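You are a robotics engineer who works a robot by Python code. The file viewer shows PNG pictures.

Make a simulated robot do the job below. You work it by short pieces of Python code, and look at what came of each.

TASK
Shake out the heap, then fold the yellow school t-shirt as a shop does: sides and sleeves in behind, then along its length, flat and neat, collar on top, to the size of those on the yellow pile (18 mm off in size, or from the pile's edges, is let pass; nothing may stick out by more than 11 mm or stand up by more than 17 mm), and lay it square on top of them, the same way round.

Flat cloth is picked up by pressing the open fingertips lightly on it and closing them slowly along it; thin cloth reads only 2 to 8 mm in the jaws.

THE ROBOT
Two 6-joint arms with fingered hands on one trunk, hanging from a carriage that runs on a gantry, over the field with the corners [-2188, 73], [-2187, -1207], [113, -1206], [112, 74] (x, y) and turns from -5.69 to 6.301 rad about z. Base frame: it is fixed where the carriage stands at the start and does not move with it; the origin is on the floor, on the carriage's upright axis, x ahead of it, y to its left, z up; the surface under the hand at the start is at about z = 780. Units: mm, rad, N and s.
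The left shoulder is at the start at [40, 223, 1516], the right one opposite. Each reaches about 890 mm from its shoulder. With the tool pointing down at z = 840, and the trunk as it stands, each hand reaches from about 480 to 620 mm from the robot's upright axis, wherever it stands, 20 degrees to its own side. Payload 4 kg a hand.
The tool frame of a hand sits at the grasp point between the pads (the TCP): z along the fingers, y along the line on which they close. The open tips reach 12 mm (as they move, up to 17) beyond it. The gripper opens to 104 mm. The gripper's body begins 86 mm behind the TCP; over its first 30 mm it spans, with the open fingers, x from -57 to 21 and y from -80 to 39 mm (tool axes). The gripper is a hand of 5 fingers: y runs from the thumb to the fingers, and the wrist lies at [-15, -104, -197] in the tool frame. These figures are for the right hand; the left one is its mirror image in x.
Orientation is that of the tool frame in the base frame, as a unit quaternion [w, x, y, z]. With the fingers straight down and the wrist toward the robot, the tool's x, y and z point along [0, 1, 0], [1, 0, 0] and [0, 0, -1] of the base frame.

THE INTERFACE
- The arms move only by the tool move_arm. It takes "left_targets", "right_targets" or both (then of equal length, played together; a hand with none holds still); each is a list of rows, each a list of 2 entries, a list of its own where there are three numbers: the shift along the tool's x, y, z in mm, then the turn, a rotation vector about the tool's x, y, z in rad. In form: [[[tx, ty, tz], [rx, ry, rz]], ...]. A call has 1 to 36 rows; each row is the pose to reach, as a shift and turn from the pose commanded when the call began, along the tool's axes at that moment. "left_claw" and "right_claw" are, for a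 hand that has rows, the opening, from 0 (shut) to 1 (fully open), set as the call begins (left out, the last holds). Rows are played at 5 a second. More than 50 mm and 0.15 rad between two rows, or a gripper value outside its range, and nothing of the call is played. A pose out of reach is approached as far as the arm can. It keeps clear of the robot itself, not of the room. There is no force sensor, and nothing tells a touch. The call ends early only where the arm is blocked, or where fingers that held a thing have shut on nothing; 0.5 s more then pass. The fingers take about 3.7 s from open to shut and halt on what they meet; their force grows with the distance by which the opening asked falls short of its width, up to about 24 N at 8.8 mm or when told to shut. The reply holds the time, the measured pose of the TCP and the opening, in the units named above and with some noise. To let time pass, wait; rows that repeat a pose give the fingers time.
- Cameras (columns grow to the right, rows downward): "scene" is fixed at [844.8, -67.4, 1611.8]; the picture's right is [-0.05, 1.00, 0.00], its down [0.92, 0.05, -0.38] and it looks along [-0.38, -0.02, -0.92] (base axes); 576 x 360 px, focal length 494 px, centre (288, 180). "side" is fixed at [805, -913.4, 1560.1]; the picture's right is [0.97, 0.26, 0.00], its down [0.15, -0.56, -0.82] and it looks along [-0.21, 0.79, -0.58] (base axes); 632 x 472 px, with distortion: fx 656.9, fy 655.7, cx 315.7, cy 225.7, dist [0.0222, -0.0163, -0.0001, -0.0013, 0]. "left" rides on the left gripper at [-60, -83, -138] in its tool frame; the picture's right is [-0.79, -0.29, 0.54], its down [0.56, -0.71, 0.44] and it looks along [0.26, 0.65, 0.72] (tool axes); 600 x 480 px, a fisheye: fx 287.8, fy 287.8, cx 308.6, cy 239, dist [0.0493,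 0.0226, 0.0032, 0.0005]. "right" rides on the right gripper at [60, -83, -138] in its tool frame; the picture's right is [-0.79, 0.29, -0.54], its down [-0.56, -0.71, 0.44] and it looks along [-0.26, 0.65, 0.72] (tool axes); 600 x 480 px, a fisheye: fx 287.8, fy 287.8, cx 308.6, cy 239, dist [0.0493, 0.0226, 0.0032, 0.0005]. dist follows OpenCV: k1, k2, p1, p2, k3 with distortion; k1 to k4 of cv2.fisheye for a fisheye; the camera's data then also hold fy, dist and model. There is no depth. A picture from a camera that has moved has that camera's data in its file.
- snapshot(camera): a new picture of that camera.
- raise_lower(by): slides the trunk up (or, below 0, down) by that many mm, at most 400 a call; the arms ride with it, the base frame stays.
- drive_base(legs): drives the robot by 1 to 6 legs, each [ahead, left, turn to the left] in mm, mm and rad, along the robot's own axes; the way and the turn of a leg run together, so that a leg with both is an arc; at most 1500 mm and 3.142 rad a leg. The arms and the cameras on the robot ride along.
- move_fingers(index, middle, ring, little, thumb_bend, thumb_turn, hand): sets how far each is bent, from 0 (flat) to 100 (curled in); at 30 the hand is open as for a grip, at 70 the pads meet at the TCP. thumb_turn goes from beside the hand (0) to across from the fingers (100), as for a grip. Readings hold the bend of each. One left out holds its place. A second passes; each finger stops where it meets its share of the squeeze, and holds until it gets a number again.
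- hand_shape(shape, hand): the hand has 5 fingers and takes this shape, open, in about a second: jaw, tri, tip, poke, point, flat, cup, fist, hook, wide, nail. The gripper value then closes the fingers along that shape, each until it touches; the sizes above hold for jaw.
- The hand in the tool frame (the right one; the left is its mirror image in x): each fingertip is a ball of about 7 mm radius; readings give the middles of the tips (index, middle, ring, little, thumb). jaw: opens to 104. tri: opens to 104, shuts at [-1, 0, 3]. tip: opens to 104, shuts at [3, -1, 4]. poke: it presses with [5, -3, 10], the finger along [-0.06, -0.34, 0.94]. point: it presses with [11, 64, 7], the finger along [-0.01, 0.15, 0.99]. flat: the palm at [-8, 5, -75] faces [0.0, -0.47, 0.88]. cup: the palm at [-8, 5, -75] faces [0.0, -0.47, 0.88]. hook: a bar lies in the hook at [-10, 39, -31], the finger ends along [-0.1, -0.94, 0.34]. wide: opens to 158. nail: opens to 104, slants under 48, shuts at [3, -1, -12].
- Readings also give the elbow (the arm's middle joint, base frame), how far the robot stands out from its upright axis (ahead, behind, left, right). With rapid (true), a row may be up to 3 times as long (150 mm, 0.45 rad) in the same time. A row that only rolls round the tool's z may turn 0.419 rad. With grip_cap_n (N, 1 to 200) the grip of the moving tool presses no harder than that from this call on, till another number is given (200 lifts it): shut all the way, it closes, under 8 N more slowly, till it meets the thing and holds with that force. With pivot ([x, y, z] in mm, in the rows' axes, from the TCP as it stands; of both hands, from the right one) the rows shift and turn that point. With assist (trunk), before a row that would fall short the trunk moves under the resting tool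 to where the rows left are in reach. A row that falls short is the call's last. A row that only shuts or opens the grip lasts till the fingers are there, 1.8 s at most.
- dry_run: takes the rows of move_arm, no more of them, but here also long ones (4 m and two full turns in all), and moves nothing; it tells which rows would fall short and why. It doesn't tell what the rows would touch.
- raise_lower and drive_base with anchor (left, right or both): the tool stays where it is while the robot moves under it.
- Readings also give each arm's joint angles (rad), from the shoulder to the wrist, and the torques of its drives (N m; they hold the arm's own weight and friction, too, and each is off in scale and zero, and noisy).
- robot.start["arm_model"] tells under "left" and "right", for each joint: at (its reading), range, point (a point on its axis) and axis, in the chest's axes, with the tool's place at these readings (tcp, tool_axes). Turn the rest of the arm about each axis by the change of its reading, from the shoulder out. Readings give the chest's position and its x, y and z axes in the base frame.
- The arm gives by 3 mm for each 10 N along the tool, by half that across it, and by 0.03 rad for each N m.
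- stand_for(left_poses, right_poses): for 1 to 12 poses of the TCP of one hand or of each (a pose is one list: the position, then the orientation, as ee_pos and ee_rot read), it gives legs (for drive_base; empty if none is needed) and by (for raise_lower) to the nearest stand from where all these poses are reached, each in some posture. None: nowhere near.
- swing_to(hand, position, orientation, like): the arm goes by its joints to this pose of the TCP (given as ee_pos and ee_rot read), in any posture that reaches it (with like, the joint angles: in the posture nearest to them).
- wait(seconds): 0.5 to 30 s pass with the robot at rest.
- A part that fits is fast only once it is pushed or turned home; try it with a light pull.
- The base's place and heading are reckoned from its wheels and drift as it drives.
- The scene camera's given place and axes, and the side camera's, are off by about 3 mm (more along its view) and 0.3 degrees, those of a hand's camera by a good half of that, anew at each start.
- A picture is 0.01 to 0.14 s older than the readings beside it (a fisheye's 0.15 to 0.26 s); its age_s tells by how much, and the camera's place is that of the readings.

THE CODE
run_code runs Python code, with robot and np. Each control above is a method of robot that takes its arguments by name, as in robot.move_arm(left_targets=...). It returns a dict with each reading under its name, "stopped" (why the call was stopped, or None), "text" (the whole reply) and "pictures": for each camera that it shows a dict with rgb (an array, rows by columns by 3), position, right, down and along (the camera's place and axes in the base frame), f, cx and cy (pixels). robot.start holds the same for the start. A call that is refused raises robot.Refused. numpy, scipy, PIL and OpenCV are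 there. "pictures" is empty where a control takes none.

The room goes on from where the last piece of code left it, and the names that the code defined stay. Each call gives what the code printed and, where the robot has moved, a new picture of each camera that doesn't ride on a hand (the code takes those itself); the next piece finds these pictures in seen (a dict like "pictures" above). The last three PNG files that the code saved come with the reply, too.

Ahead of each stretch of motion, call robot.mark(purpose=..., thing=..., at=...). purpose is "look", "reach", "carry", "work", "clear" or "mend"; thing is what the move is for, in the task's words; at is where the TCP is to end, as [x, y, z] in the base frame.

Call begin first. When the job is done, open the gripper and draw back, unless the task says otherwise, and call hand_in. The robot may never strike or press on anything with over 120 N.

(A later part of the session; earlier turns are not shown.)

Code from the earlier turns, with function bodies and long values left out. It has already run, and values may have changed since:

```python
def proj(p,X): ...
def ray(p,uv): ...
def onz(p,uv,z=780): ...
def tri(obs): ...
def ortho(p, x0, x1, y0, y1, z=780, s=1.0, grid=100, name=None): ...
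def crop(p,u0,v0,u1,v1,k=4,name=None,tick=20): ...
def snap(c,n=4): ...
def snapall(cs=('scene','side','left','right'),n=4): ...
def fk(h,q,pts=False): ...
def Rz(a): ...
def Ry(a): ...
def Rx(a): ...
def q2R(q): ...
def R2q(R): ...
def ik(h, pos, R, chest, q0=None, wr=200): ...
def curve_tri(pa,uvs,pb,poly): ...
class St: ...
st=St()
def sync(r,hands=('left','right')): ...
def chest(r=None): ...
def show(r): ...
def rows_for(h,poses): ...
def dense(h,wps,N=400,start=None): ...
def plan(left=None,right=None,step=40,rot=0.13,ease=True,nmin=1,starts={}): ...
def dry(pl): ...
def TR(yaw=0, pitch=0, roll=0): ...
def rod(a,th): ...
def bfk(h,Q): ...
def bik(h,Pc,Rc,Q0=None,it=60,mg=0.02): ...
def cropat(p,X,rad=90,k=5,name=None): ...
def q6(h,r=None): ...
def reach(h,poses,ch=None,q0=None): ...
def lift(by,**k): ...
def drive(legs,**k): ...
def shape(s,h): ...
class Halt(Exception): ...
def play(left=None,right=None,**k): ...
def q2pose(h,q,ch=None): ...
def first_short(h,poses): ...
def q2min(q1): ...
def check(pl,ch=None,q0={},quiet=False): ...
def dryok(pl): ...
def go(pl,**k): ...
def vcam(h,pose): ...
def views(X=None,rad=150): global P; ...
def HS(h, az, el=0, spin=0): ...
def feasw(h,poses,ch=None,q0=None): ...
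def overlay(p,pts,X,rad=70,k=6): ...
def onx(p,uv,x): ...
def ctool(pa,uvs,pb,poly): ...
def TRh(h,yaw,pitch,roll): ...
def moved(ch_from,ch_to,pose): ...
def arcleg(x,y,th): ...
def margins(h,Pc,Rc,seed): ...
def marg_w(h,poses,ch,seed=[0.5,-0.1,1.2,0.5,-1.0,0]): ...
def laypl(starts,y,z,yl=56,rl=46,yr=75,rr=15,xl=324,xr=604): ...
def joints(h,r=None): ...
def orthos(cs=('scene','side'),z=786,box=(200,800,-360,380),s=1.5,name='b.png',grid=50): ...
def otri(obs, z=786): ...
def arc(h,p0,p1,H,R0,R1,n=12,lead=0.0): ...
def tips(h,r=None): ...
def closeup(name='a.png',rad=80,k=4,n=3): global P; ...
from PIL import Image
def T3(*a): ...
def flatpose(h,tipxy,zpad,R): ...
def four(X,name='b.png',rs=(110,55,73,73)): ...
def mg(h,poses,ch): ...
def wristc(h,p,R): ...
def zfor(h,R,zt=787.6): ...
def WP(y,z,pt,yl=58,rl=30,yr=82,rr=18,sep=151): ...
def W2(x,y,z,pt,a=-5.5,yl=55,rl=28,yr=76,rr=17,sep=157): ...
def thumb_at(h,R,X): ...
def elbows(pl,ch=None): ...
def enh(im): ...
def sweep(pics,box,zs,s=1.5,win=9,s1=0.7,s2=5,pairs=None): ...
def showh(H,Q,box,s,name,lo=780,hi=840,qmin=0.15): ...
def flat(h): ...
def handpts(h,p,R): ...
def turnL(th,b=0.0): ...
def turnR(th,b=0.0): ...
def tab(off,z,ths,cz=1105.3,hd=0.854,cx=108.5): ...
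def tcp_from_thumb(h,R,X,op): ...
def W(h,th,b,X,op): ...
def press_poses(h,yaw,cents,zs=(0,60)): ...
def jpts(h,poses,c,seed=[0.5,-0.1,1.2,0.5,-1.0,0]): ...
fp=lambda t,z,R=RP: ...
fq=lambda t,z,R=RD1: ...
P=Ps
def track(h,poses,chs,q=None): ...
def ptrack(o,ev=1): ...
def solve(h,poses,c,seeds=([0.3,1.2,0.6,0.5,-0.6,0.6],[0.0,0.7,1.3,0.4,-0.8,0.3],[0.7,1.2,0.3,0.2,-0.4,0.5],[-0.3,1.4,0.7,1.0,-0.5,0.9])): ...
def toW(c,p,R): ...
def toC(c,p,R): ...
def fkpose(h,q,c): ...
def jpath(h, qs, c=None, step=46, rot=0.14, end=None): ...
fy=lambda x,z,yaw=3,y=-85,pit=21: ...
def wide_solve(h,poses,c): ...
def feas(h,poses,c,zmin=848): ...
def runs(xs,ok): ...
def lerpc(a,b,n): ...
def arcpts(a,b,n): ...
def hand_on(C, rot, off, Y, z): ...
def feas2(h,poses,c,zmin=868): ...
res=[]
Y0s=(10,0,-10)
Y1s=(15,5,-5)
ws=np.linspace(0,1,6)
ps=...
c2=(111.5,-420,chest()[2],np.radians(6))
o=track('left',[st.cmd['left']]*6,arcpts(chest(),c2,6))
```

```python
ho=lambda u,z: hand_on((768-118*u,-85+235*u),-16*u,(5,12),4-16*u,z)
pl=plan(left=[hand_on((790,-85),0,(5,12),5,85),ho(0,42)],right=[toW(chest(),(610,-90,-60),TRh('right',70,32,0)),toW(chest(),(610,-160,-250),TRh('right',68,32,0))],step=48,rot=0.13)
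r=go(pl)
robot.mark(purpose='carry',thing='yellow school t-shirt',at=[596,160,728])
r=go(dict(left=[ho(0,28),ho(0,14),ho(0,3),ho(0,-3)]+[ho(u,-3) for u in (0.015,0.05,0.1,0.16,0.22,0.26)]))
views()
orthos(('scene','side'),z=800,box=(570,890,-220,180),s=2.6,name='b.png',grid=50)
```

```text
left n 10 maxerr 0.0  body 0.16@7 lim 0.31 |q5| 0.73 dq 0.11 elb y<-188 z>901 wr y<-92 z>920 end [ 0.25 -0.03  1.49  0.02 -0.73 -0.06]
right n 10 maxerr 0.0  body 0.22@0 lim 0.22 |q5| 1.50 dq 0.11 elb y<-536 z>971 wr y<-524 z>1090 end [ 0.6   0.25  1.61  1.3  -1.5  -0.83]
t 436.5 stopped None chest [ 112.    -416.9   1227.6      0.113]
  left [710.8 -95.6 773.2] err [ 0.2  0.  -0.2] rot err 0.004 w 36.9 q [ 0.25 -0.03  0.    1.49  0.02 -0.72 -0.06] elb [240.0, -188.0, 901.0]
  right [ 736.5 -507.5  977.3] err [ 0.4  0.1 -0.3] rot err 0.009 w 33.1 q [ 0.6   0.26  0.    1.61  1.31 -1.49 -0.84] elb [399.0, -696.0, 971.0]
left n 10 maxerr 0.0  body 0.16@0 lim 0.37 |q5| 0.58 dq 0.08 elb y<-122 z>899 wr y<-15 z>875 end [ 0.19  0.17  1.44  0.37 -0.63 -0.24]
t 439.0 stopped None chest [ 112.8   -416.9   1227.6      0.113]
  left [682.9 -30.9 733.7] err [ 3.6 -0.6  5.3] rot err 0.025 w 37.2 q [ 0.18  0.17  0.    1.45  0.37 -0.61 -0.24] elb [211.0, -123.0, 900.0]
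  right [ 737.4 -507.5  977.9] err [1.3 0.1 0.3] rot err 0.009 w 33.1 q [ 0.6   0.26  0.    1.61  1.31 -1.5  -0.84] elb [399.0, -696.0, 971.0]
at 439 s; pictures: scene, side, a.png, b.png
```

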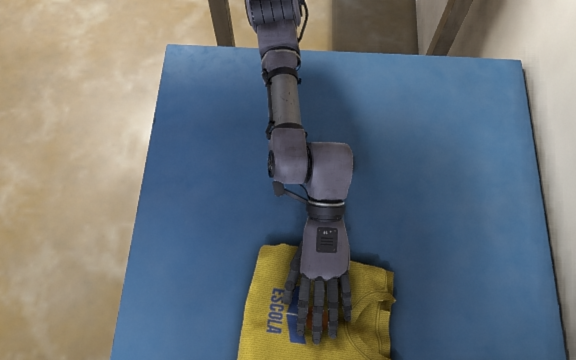

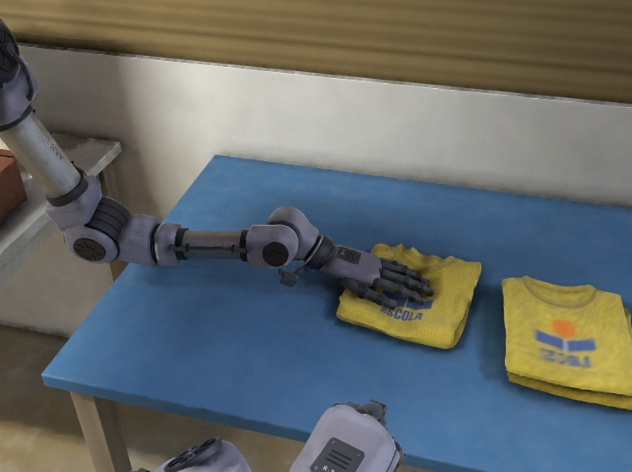

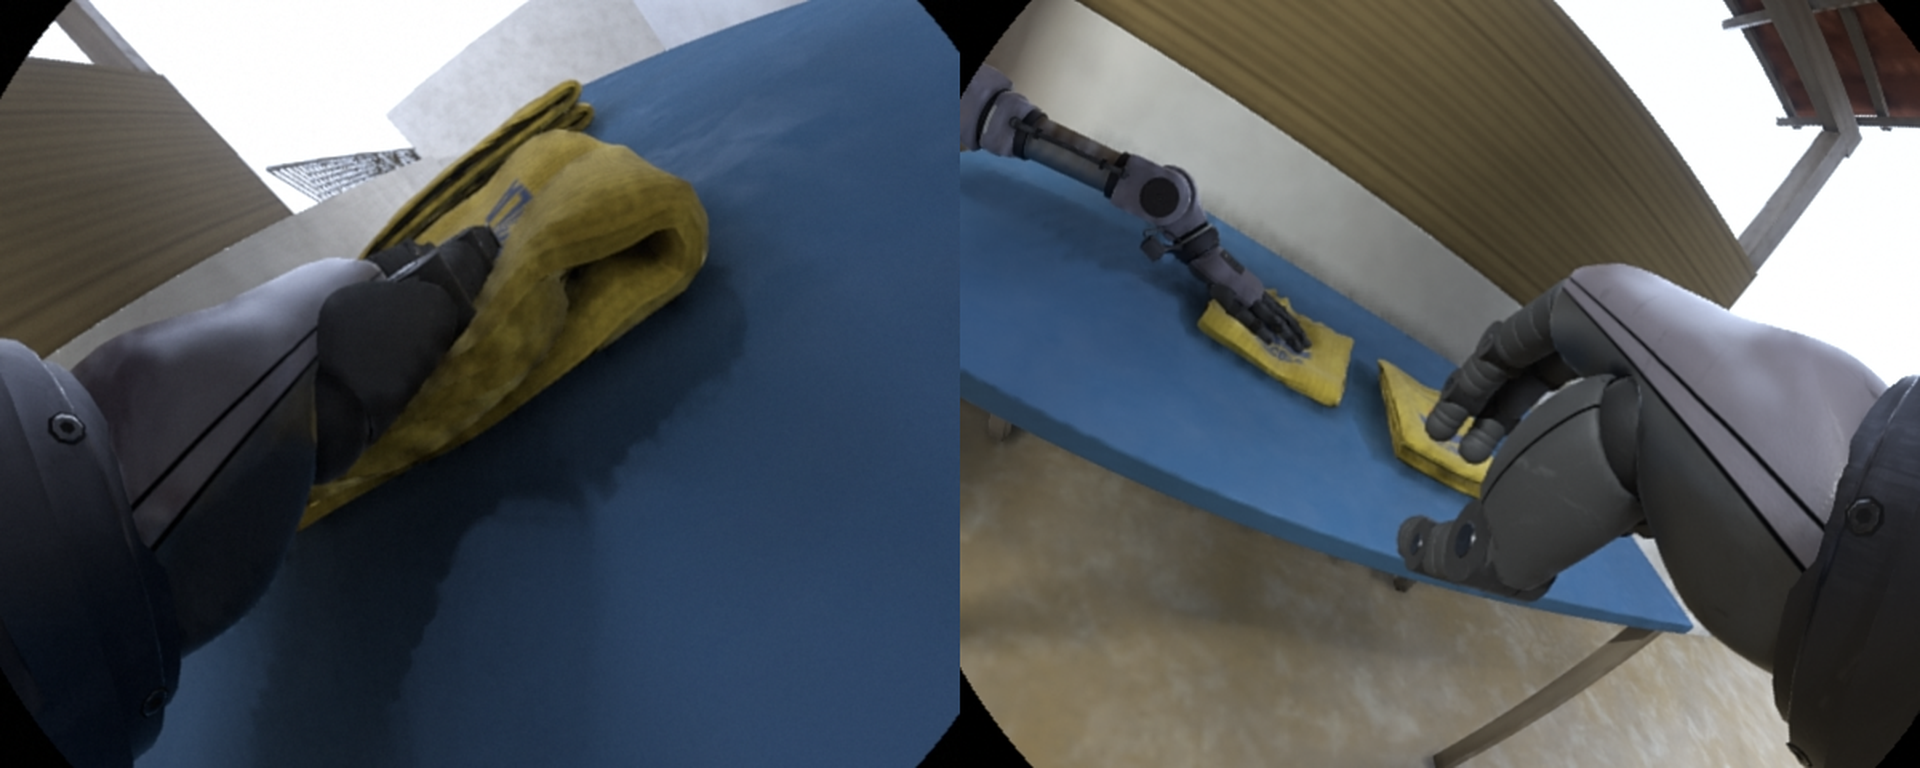

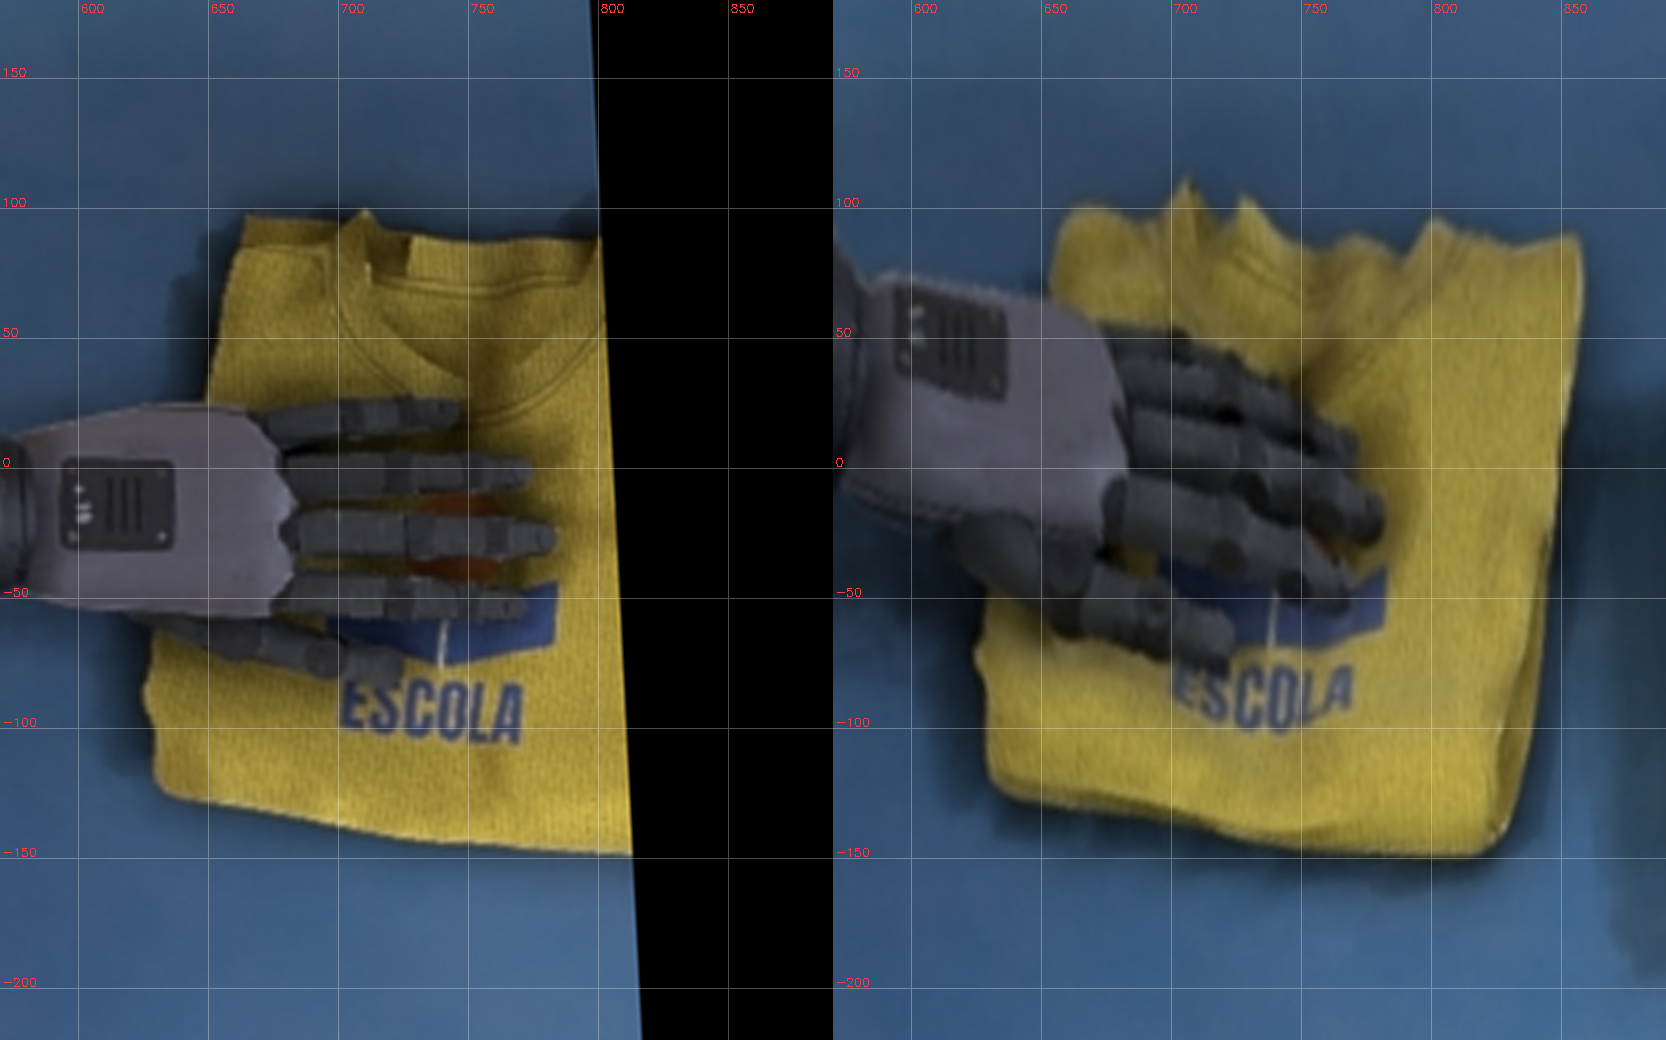

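```python
uu=np.r_[0.29,np.linspace(0.36,0.9,8),0.96,1.0]
r=go(dict(left=[ho(u,-3) for u in uu]+[ho(1,8),ho(1,30),ho(1,55)]))
robot.mark(purpose='reach',thing='yellow pile',at=[845,-112,760])
pl=plan(left=[fy(730,80,-10,90),fy(850,82,-6,-40),fy(928,66,-4,-106),fy(936,48,-3,-112)],step=45,rot=0.12)
elbows(pl); r=go(pl)
views(); P55=P
orthos(('scene','side'),z=803,box=(490,830,-40,330),s=2.6,name='b.png',grid=50)
Image.fromarray(ortho(P['side'],500,1120,-300,330,z=812,s=2,grid=50)).save('c.png')
```

```text
left n 14 maxerr 0.0  body 0.39@0 lim 0.60 |q5| 0.62 dq 0.14 elb y<66 z>901 wr y<205 z>875 end [ 0.08  0.82  1.42  1.43 -0.67 -0.74]
t 445.5 stopped None chest [ 112.    -417.    1227.6      0.113]
  left [592.  155.5 787.1] err [ 0.1 -0.1  0.7] rot err 0.003 w 36.9 q [ 0.08  0.82  0.    1.42  1.43 -0.67 -0.74] elb [147.0, 66.0, 997.0]
  right [ 736.4 -507.5  977.7] err [0.3 0.1 0.1] rot err 0.009 w 33.1 q [ 0.61  0.26  0.    1.61  1.31 -1.5  -0.84] elb [399.0, -696.0, 971.0]
left elbow [[148, 60, 992], [165, 36, 971], [191, 4, 950], [219, -31, 936], [249, -66, 929], [277, -100, 930], [306, -130, 939], [336, -154, 955], [366, -173, 979], [377, -178, 990]]
left n 10 maxerr 0.0  body 0.29@9 lim 0.36 |q5| 0.51 dq 0.22 elb y<60 z>929 wr y<189 z>926 end [ 0.72 -0.04  0.79  0.2  -0.51 -0.27]
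t 447.9 stopped None chest [ 112.    -416.8   1227.6      0.113]
  left [ 844.7 -118.1  779.8] err [ 0.9 -0.7  0.4] rot err 0.005 w 36.9 q [ 0.73 -0.04  0.    0.78  0.21 -0.51 -0.28] elb [378.0, -178.0, 991.0]
  right [ 736.3 -507.2  977.5] err [ 0.2  0.4 -0.1] rot err 0.009 w 33.1 q [ 0.6   0.26  0.    1.61  1.31 -1.5  -0.84] elb [399.0, -696.0, 971.0]
at 448 s; pictures: scene, side, a.png, b.png, c.png
```

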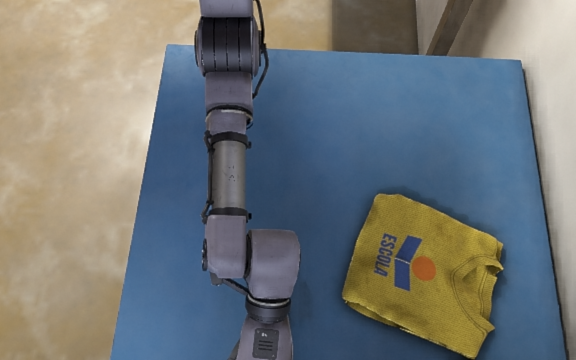

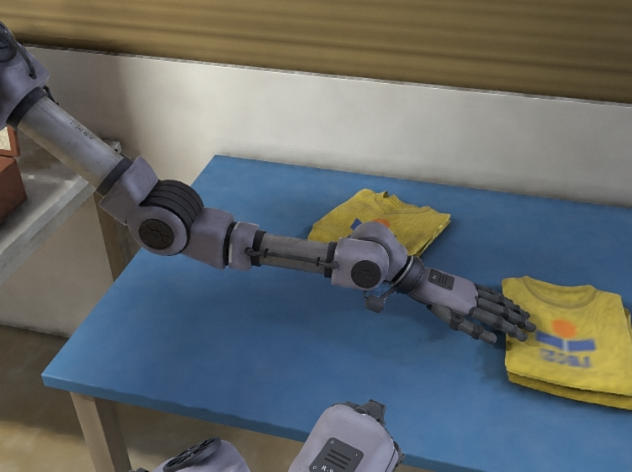

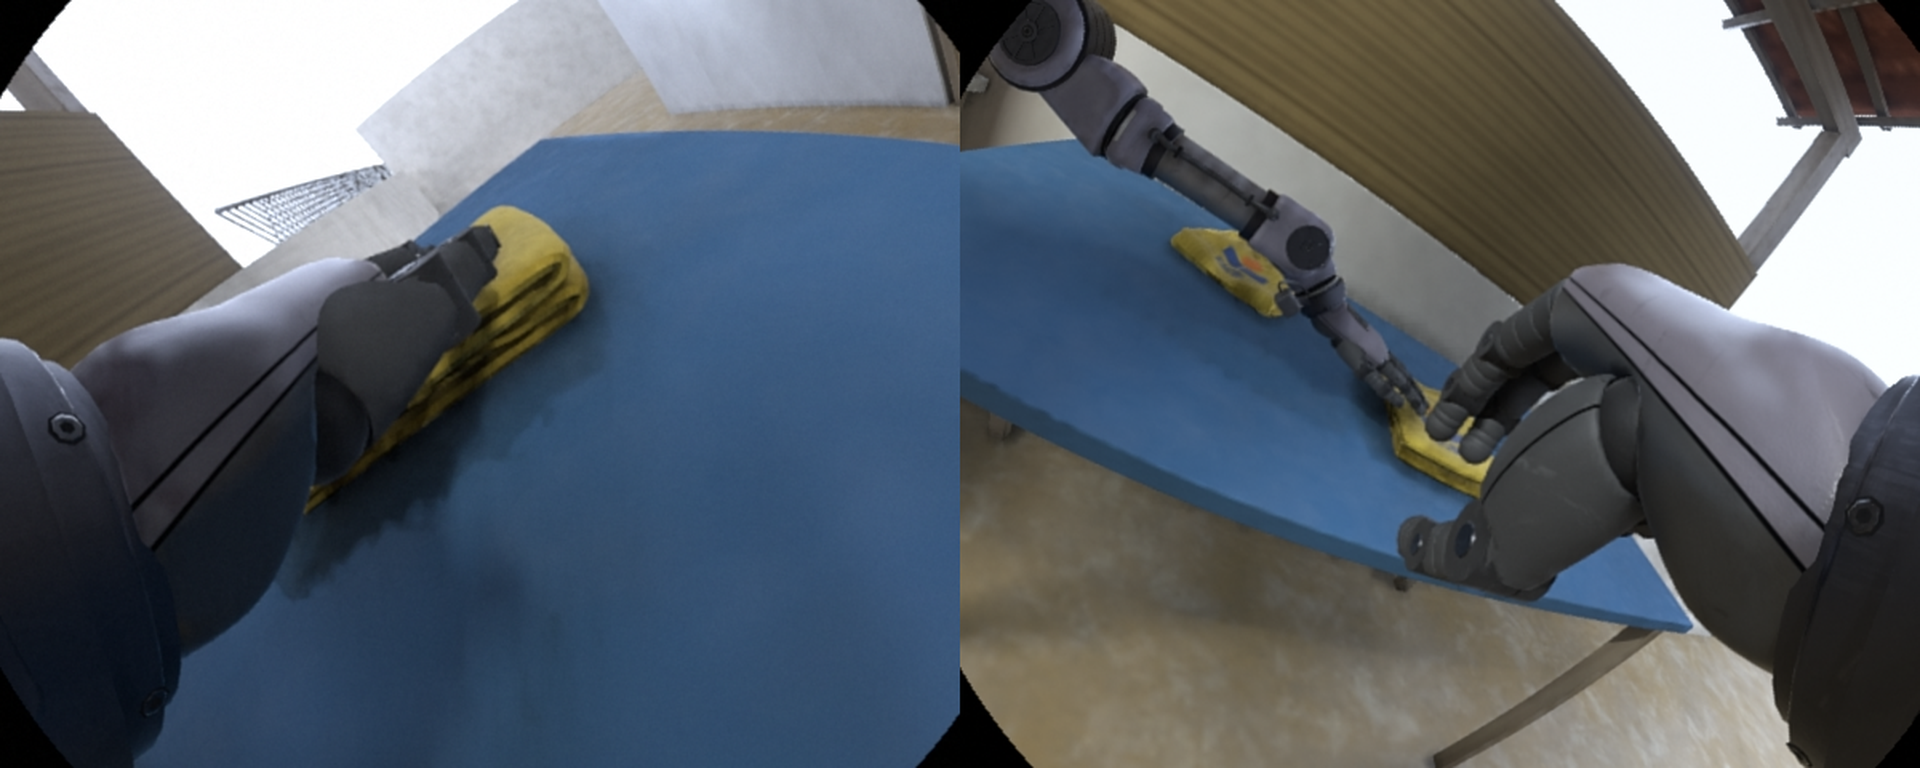

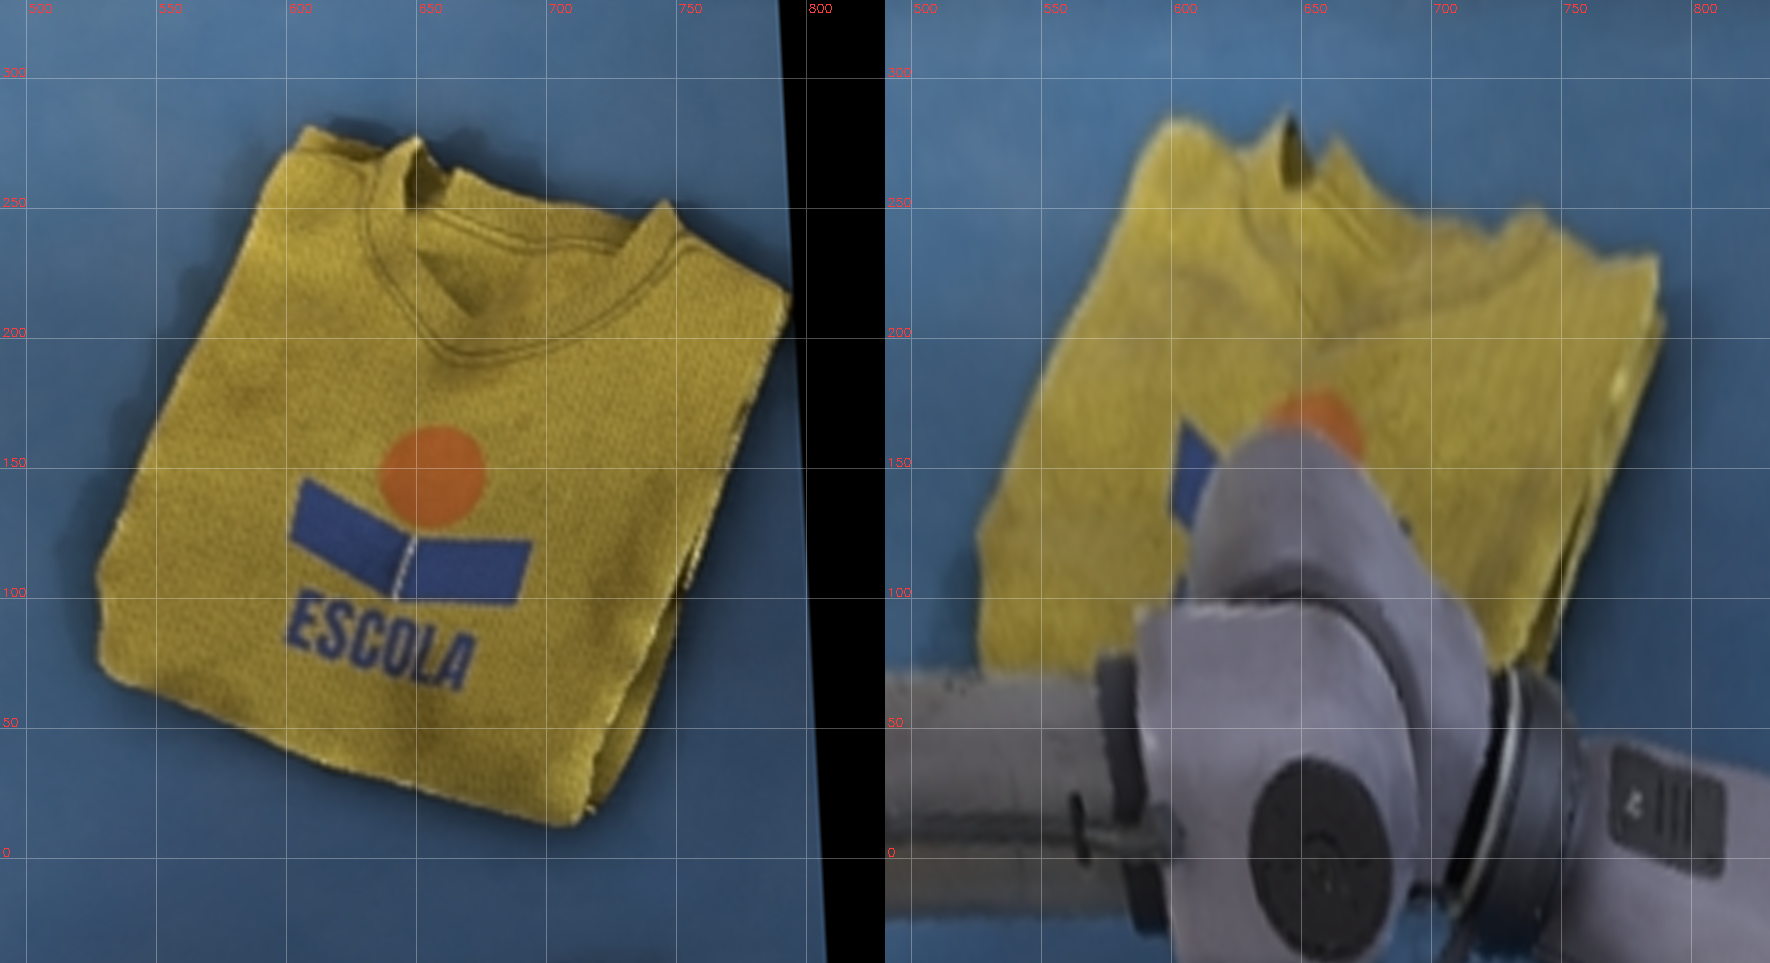

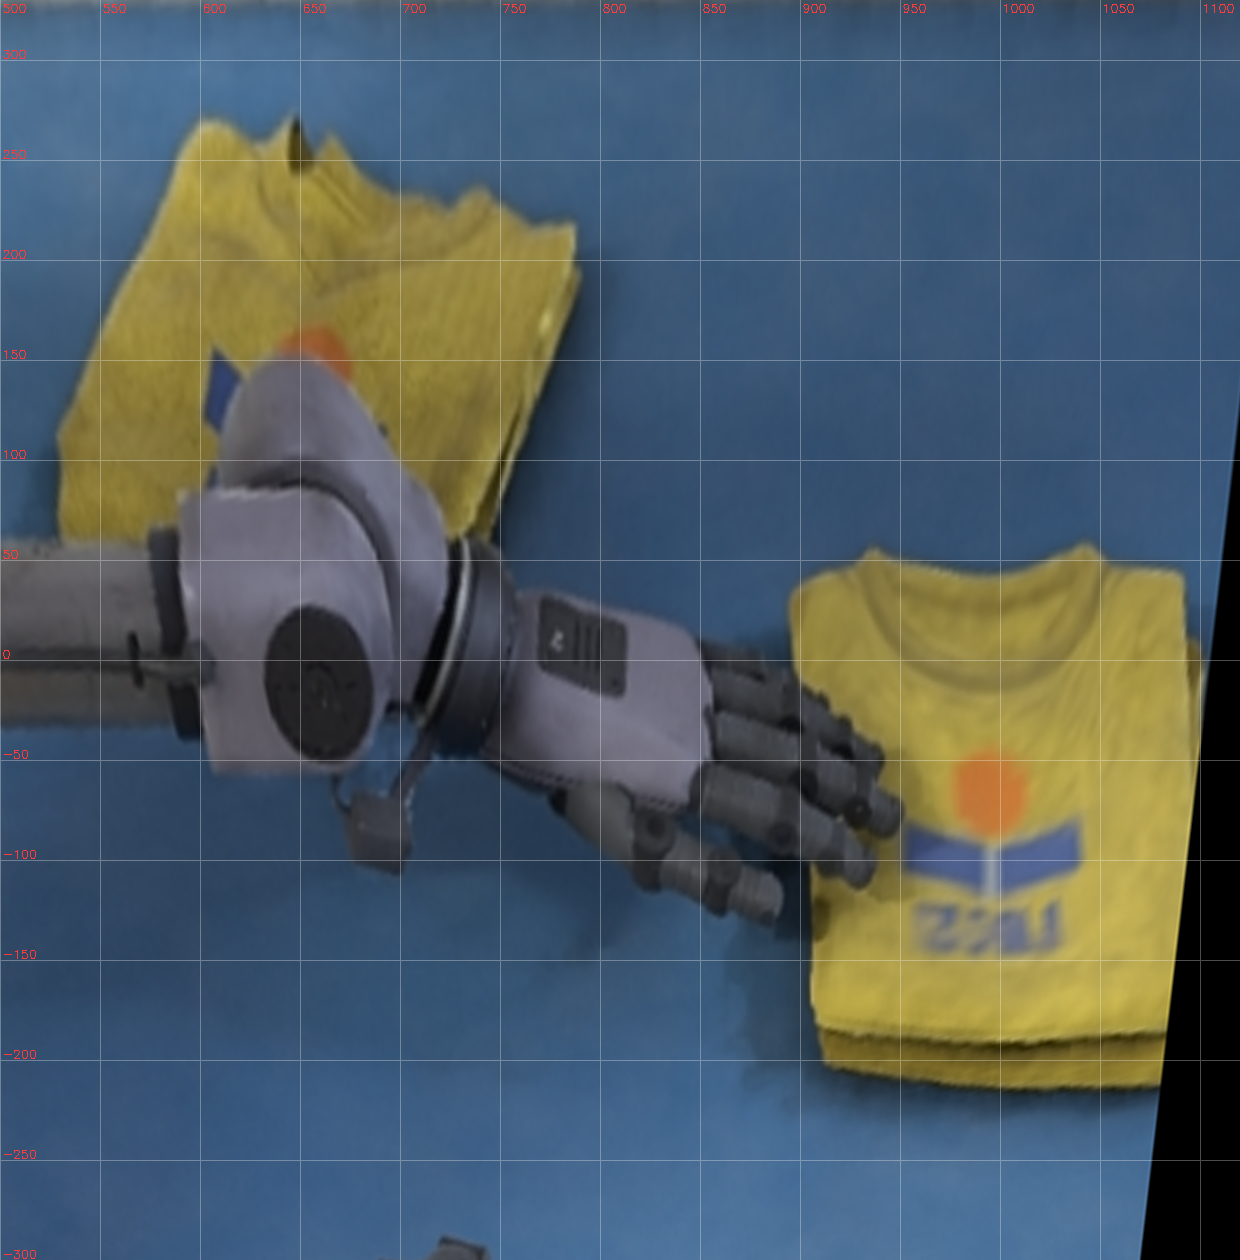

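```python
wp=[fy(936,27,-3,-112),fy(850,27,-8,-160),fy(720,27,-15,-170),fy(590,27,-22,-158),fy(488,27,-24,-144)]
pl=plan(left=wp[1:],step=24,rot=0.05,starts={'left':wp[0]})
o=track('left',pl['left'],[chest()]*len(pl['left'])); 
for (p,R),(q,e,J) in zip(pl['left'],o): print(p.round(),q.round(2),'e %.1f'%e,'body %.2f'%(q[1]-q2min(q[0])),J[2].round())
```

```text
[ 835. -125.  758.] [ 0.7  -0.05  0.77  0.22 -0.47 -0.31] e 0.0 body 0.28 [ 371. -181.  984.]
[ 817. -139.  758.] [ 0.61 -0.07  0.93  0.2  -0.54 -0.3 ] e 0.0 body 0.22 [ 348. -190.  963.]
[ 796. -149.  758.] [ 0.52 -0.08  1.07  0.19 -0.6  -0.32] e 0.0 body 0.18 [ 326. -197.  946.]
[ 775. -156.  758.] [ 0.44 -0.09  1.2   0.2  -0.66 -0.34] e 0.0 body 0.15 [ 304. -202.  931.]
[ 752. -157.  758.] [ 0.37 -0.09  1.31  0.23 -0.71 -0.37] e 0.0 body 0.13 [ 281. -203.  919.]
[ 729. -157.  758.] [ 0.3  -0.08  1.42  0.26 -0.76 -0.4 ] e 0.0 body 0.13 [ 260. -202.  909.]
[ 706. -157.  758.] [ 0.24 -0.06  1.52  0.3  -0.79 -0.42] e 0.0 body 0.13 [ 238. -201.  901.]
[ 683. -157.  758.] [ 0.17 -0.05  1.6   0.33 -0.83 -0.44] e 0.0 body 0.14 [ 217. -199.  894.]
[ 660. -157.  758.] [ 0.11 -0.04  1.69  0.36 -0.85 -0.46] e 0.0 body 0.15 [ 195. -196.  889.]
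[ 637. -156.  758.] [ 0.05 -0.02  1.76  0.39 -0.87 -0.48] e 0.0 body 0.17 [ 174. -192.  885.]
[ 614. -155.  758.] [-0.01  0.    1.84  0.43 -0.89 -0.49] e 0.0 body 0.19 [ 152. -187.  883.]
[ 591. -152.  758.] [-0.08  0.04  1.9   0.47 -0.9  -0.5 ] e 0.0 body 0.23 [ 129. -178.  882.]
[ 569. -148.  758.] [-0.14  0.08  1.96  0.52 -0.89 -0.5 ] e 0.0 body 0.27 [ 106. -166.  884.]
[ 547. -143.  758.] [-0.2   0.13  2.01  0.57 -0.88 -0.5 ] e 0.0 body 0.32 [  83. -151.  887.]
[ 524. -138.  758.] [-0.27  0.19  2.06  0.62 -0.86 -0.5 ] e 0.0 body 0.38 [  60. -134.  894.]
[ 502. -133.  758.] [-0.34  0.25  2.11  0.67 -0.82 -0.5 ] e 0.0 body 0.44 [  37. -115.  903.]
[ 479. -129.  758.] [-0.41  0.3   2.15  0.69 -0.77 -0.49] e 0.0 body 0.49 [  13. -100.  914.]
[ 457. -125.  758.] [-0.49  0.36  2.18  0.72 -0.71 -0.47] e 0.0 body 0.55 [-10. -84. 929.]
[ 434. -122.  758.] [-0.57  0.42  2.22  0.74 -0.64 -0.46] e 0.0 body 0.61 [-32. -67. 947.]
[ 411. -118.  758.] [-0.65  0.49  2.24  0.75 -0.56 -0.44] e 0.0 body 0.68 [-51. -49. 968.]
[ 400. -116.  758.] [-0.7   0.52  2.25  0.76 -0.52 -0.43] e 0.0 body 0.71 [-60. -40. 979.]
at 448 s; pictures: none, as the robot has not moved
```

```python
robot.mark(purpose='carry',thing='yellow pile',at=[400,-116,760])
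path=pl['left']
r=go(dict(left=[fy(936,38,-3,-112),fy(936,30,-3,-112),fy(936,26,-3,-112)]+[(p-[0,0,1],R) for p,R in path[:14]]))
views()
Image.fromarray(np.hstack([ortho(P[c],380,830,-330,130,z=815,s=2,grid=50) for c in ('scene','side')])).save('b.png')
print(np.round(tips('left')))
```

```text
left n 17 maxerr 0.0  body 0.13@9 lim 0.31 |q5| 0.42 dq 0.16 elb y<-151 z>882 wr y<-73 z>904 end [-0.2   0.13  2.01  0.57 -0.88 -0.51]
t 451.7 stopped None chest [ 112.    -416.9   1227.6      0.113]
  left [ 546.1 -142.6  757.4] err [-0.4  0.4  0. ] rot err 0.003 w 36.9 q [-0.2   0.13  0.    2.01  0.57 -0.88 -0.51] elb [83.0, -150.0, 887.0]
  right [ 736.3 -507.4  977.5] err [ 0.2  0.2 -0.1] rot err 0.009 w 33.1 q [ 0.61  0.26  0.    1.61  1.31 -1.5  -0.84] elb [399.0, -696.0, 971.0]
[[ 617. -184.  814.]
 [ 636. -164.  814.]
 [ 566. -192.  822.]]
at 452 s; pictures: scene, side, a.png, b.png
```

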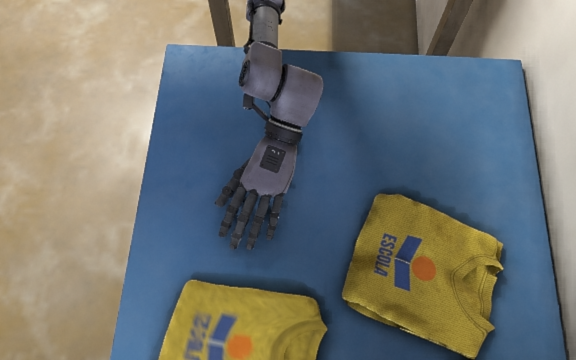

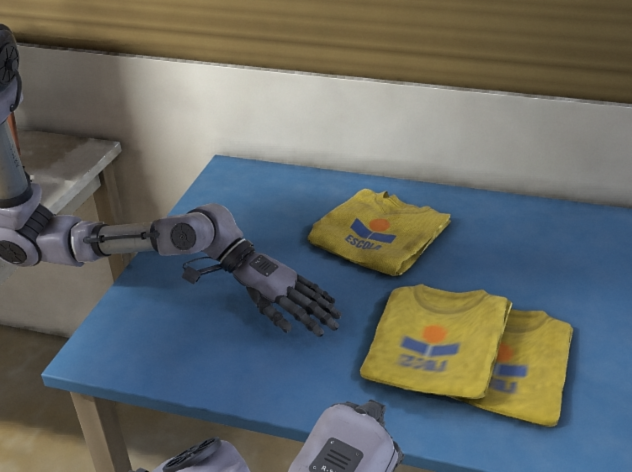

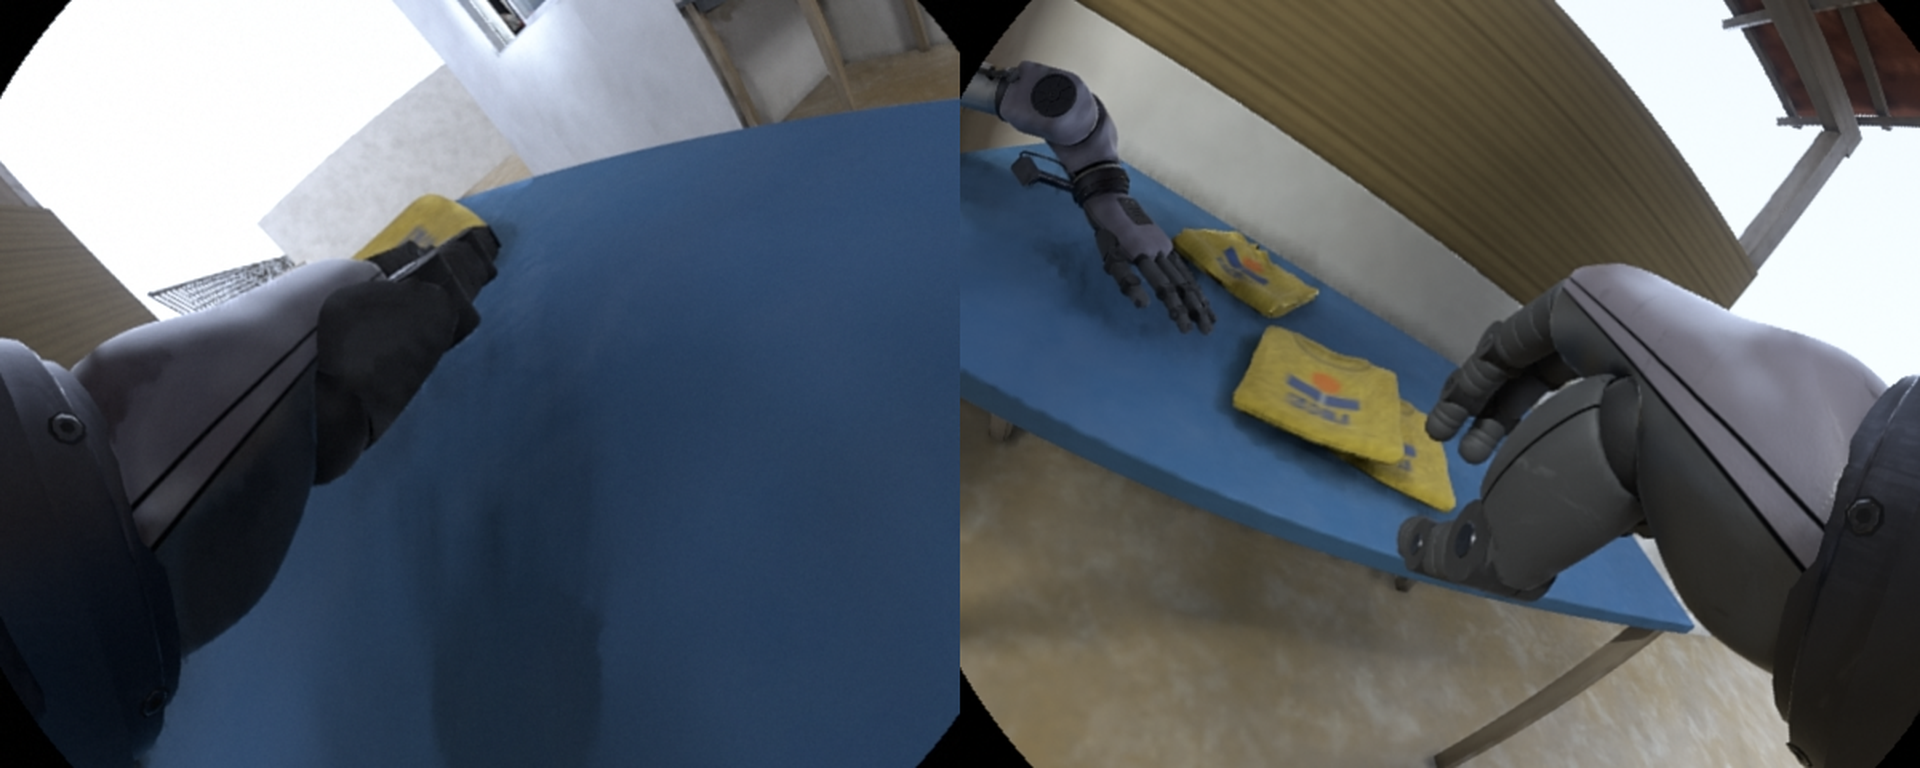

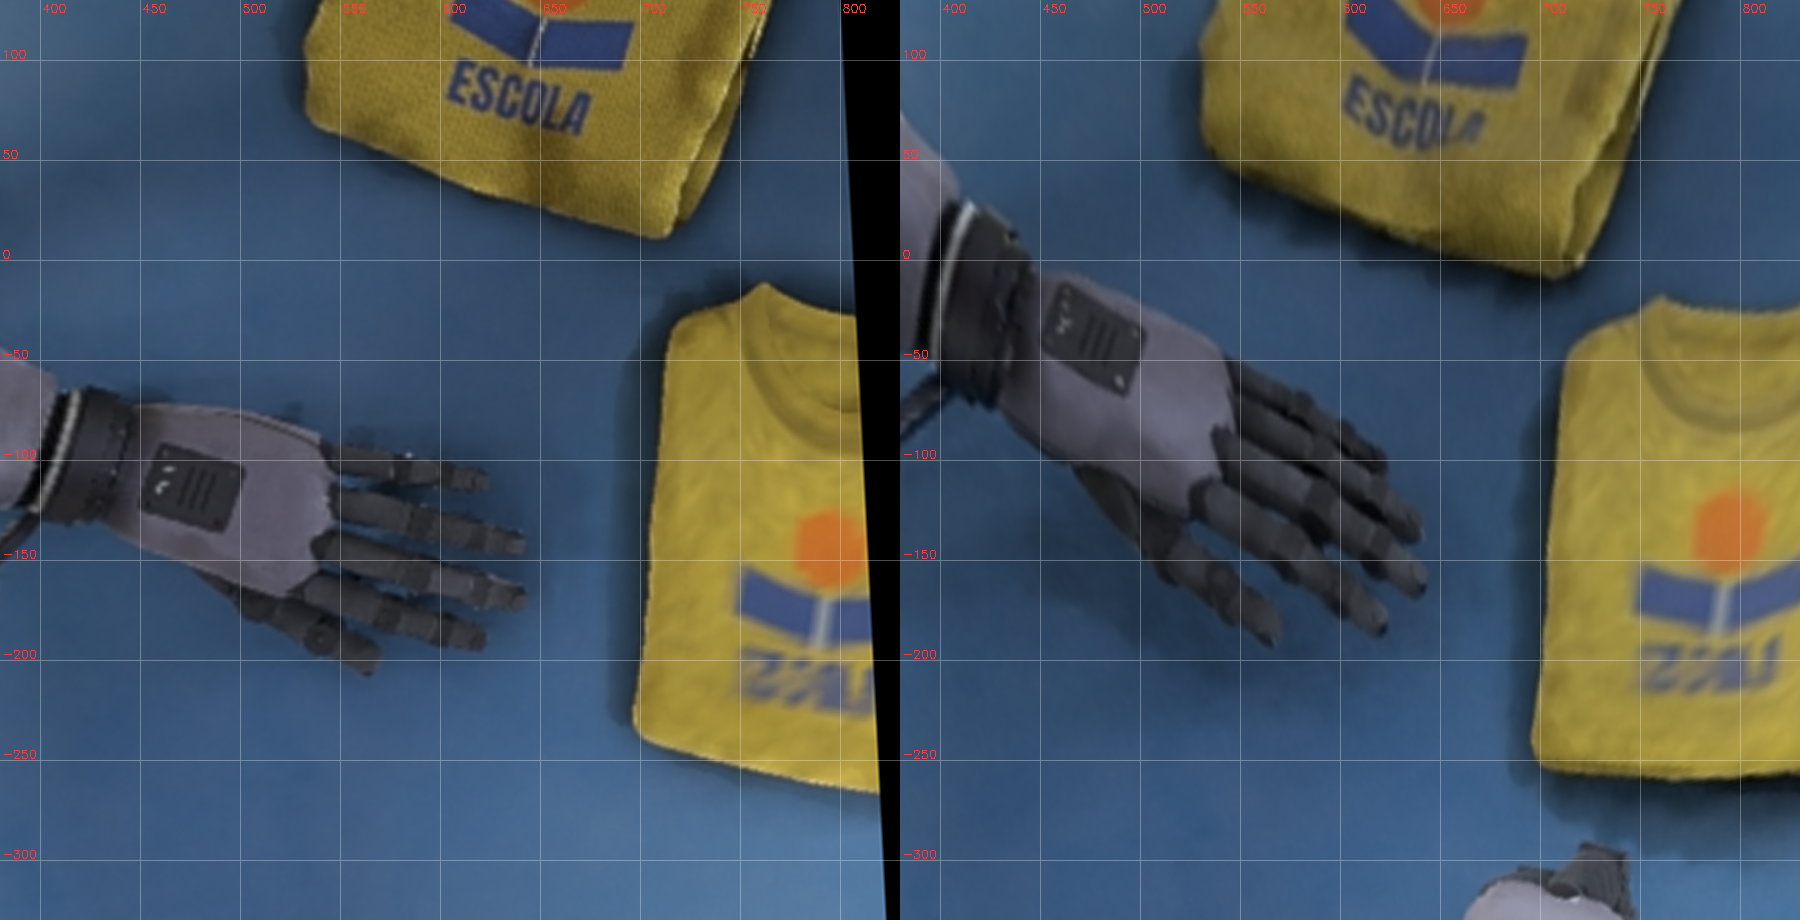

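```python
P56=P
Image.fromarray(np.hstack([ortho(P['side'],660,1040,-320,20,z=799,s=2.5,grid=20),ortho(P['right'],660,1040,-320,20,z=799,s=2.5,grid=20)])).save('b.png')
Image.fromarray(np.asarray(cropat(P['right'],np.array([850,-160,800.]),80,10))).save('a.png')
Image.fromarray(np.asarray(cropat(P['side'],np.array([850,-160,800.]),115,7))).save('c.png')
```

```text
at 452 s; pictures: b.png, a.png, c.png
```

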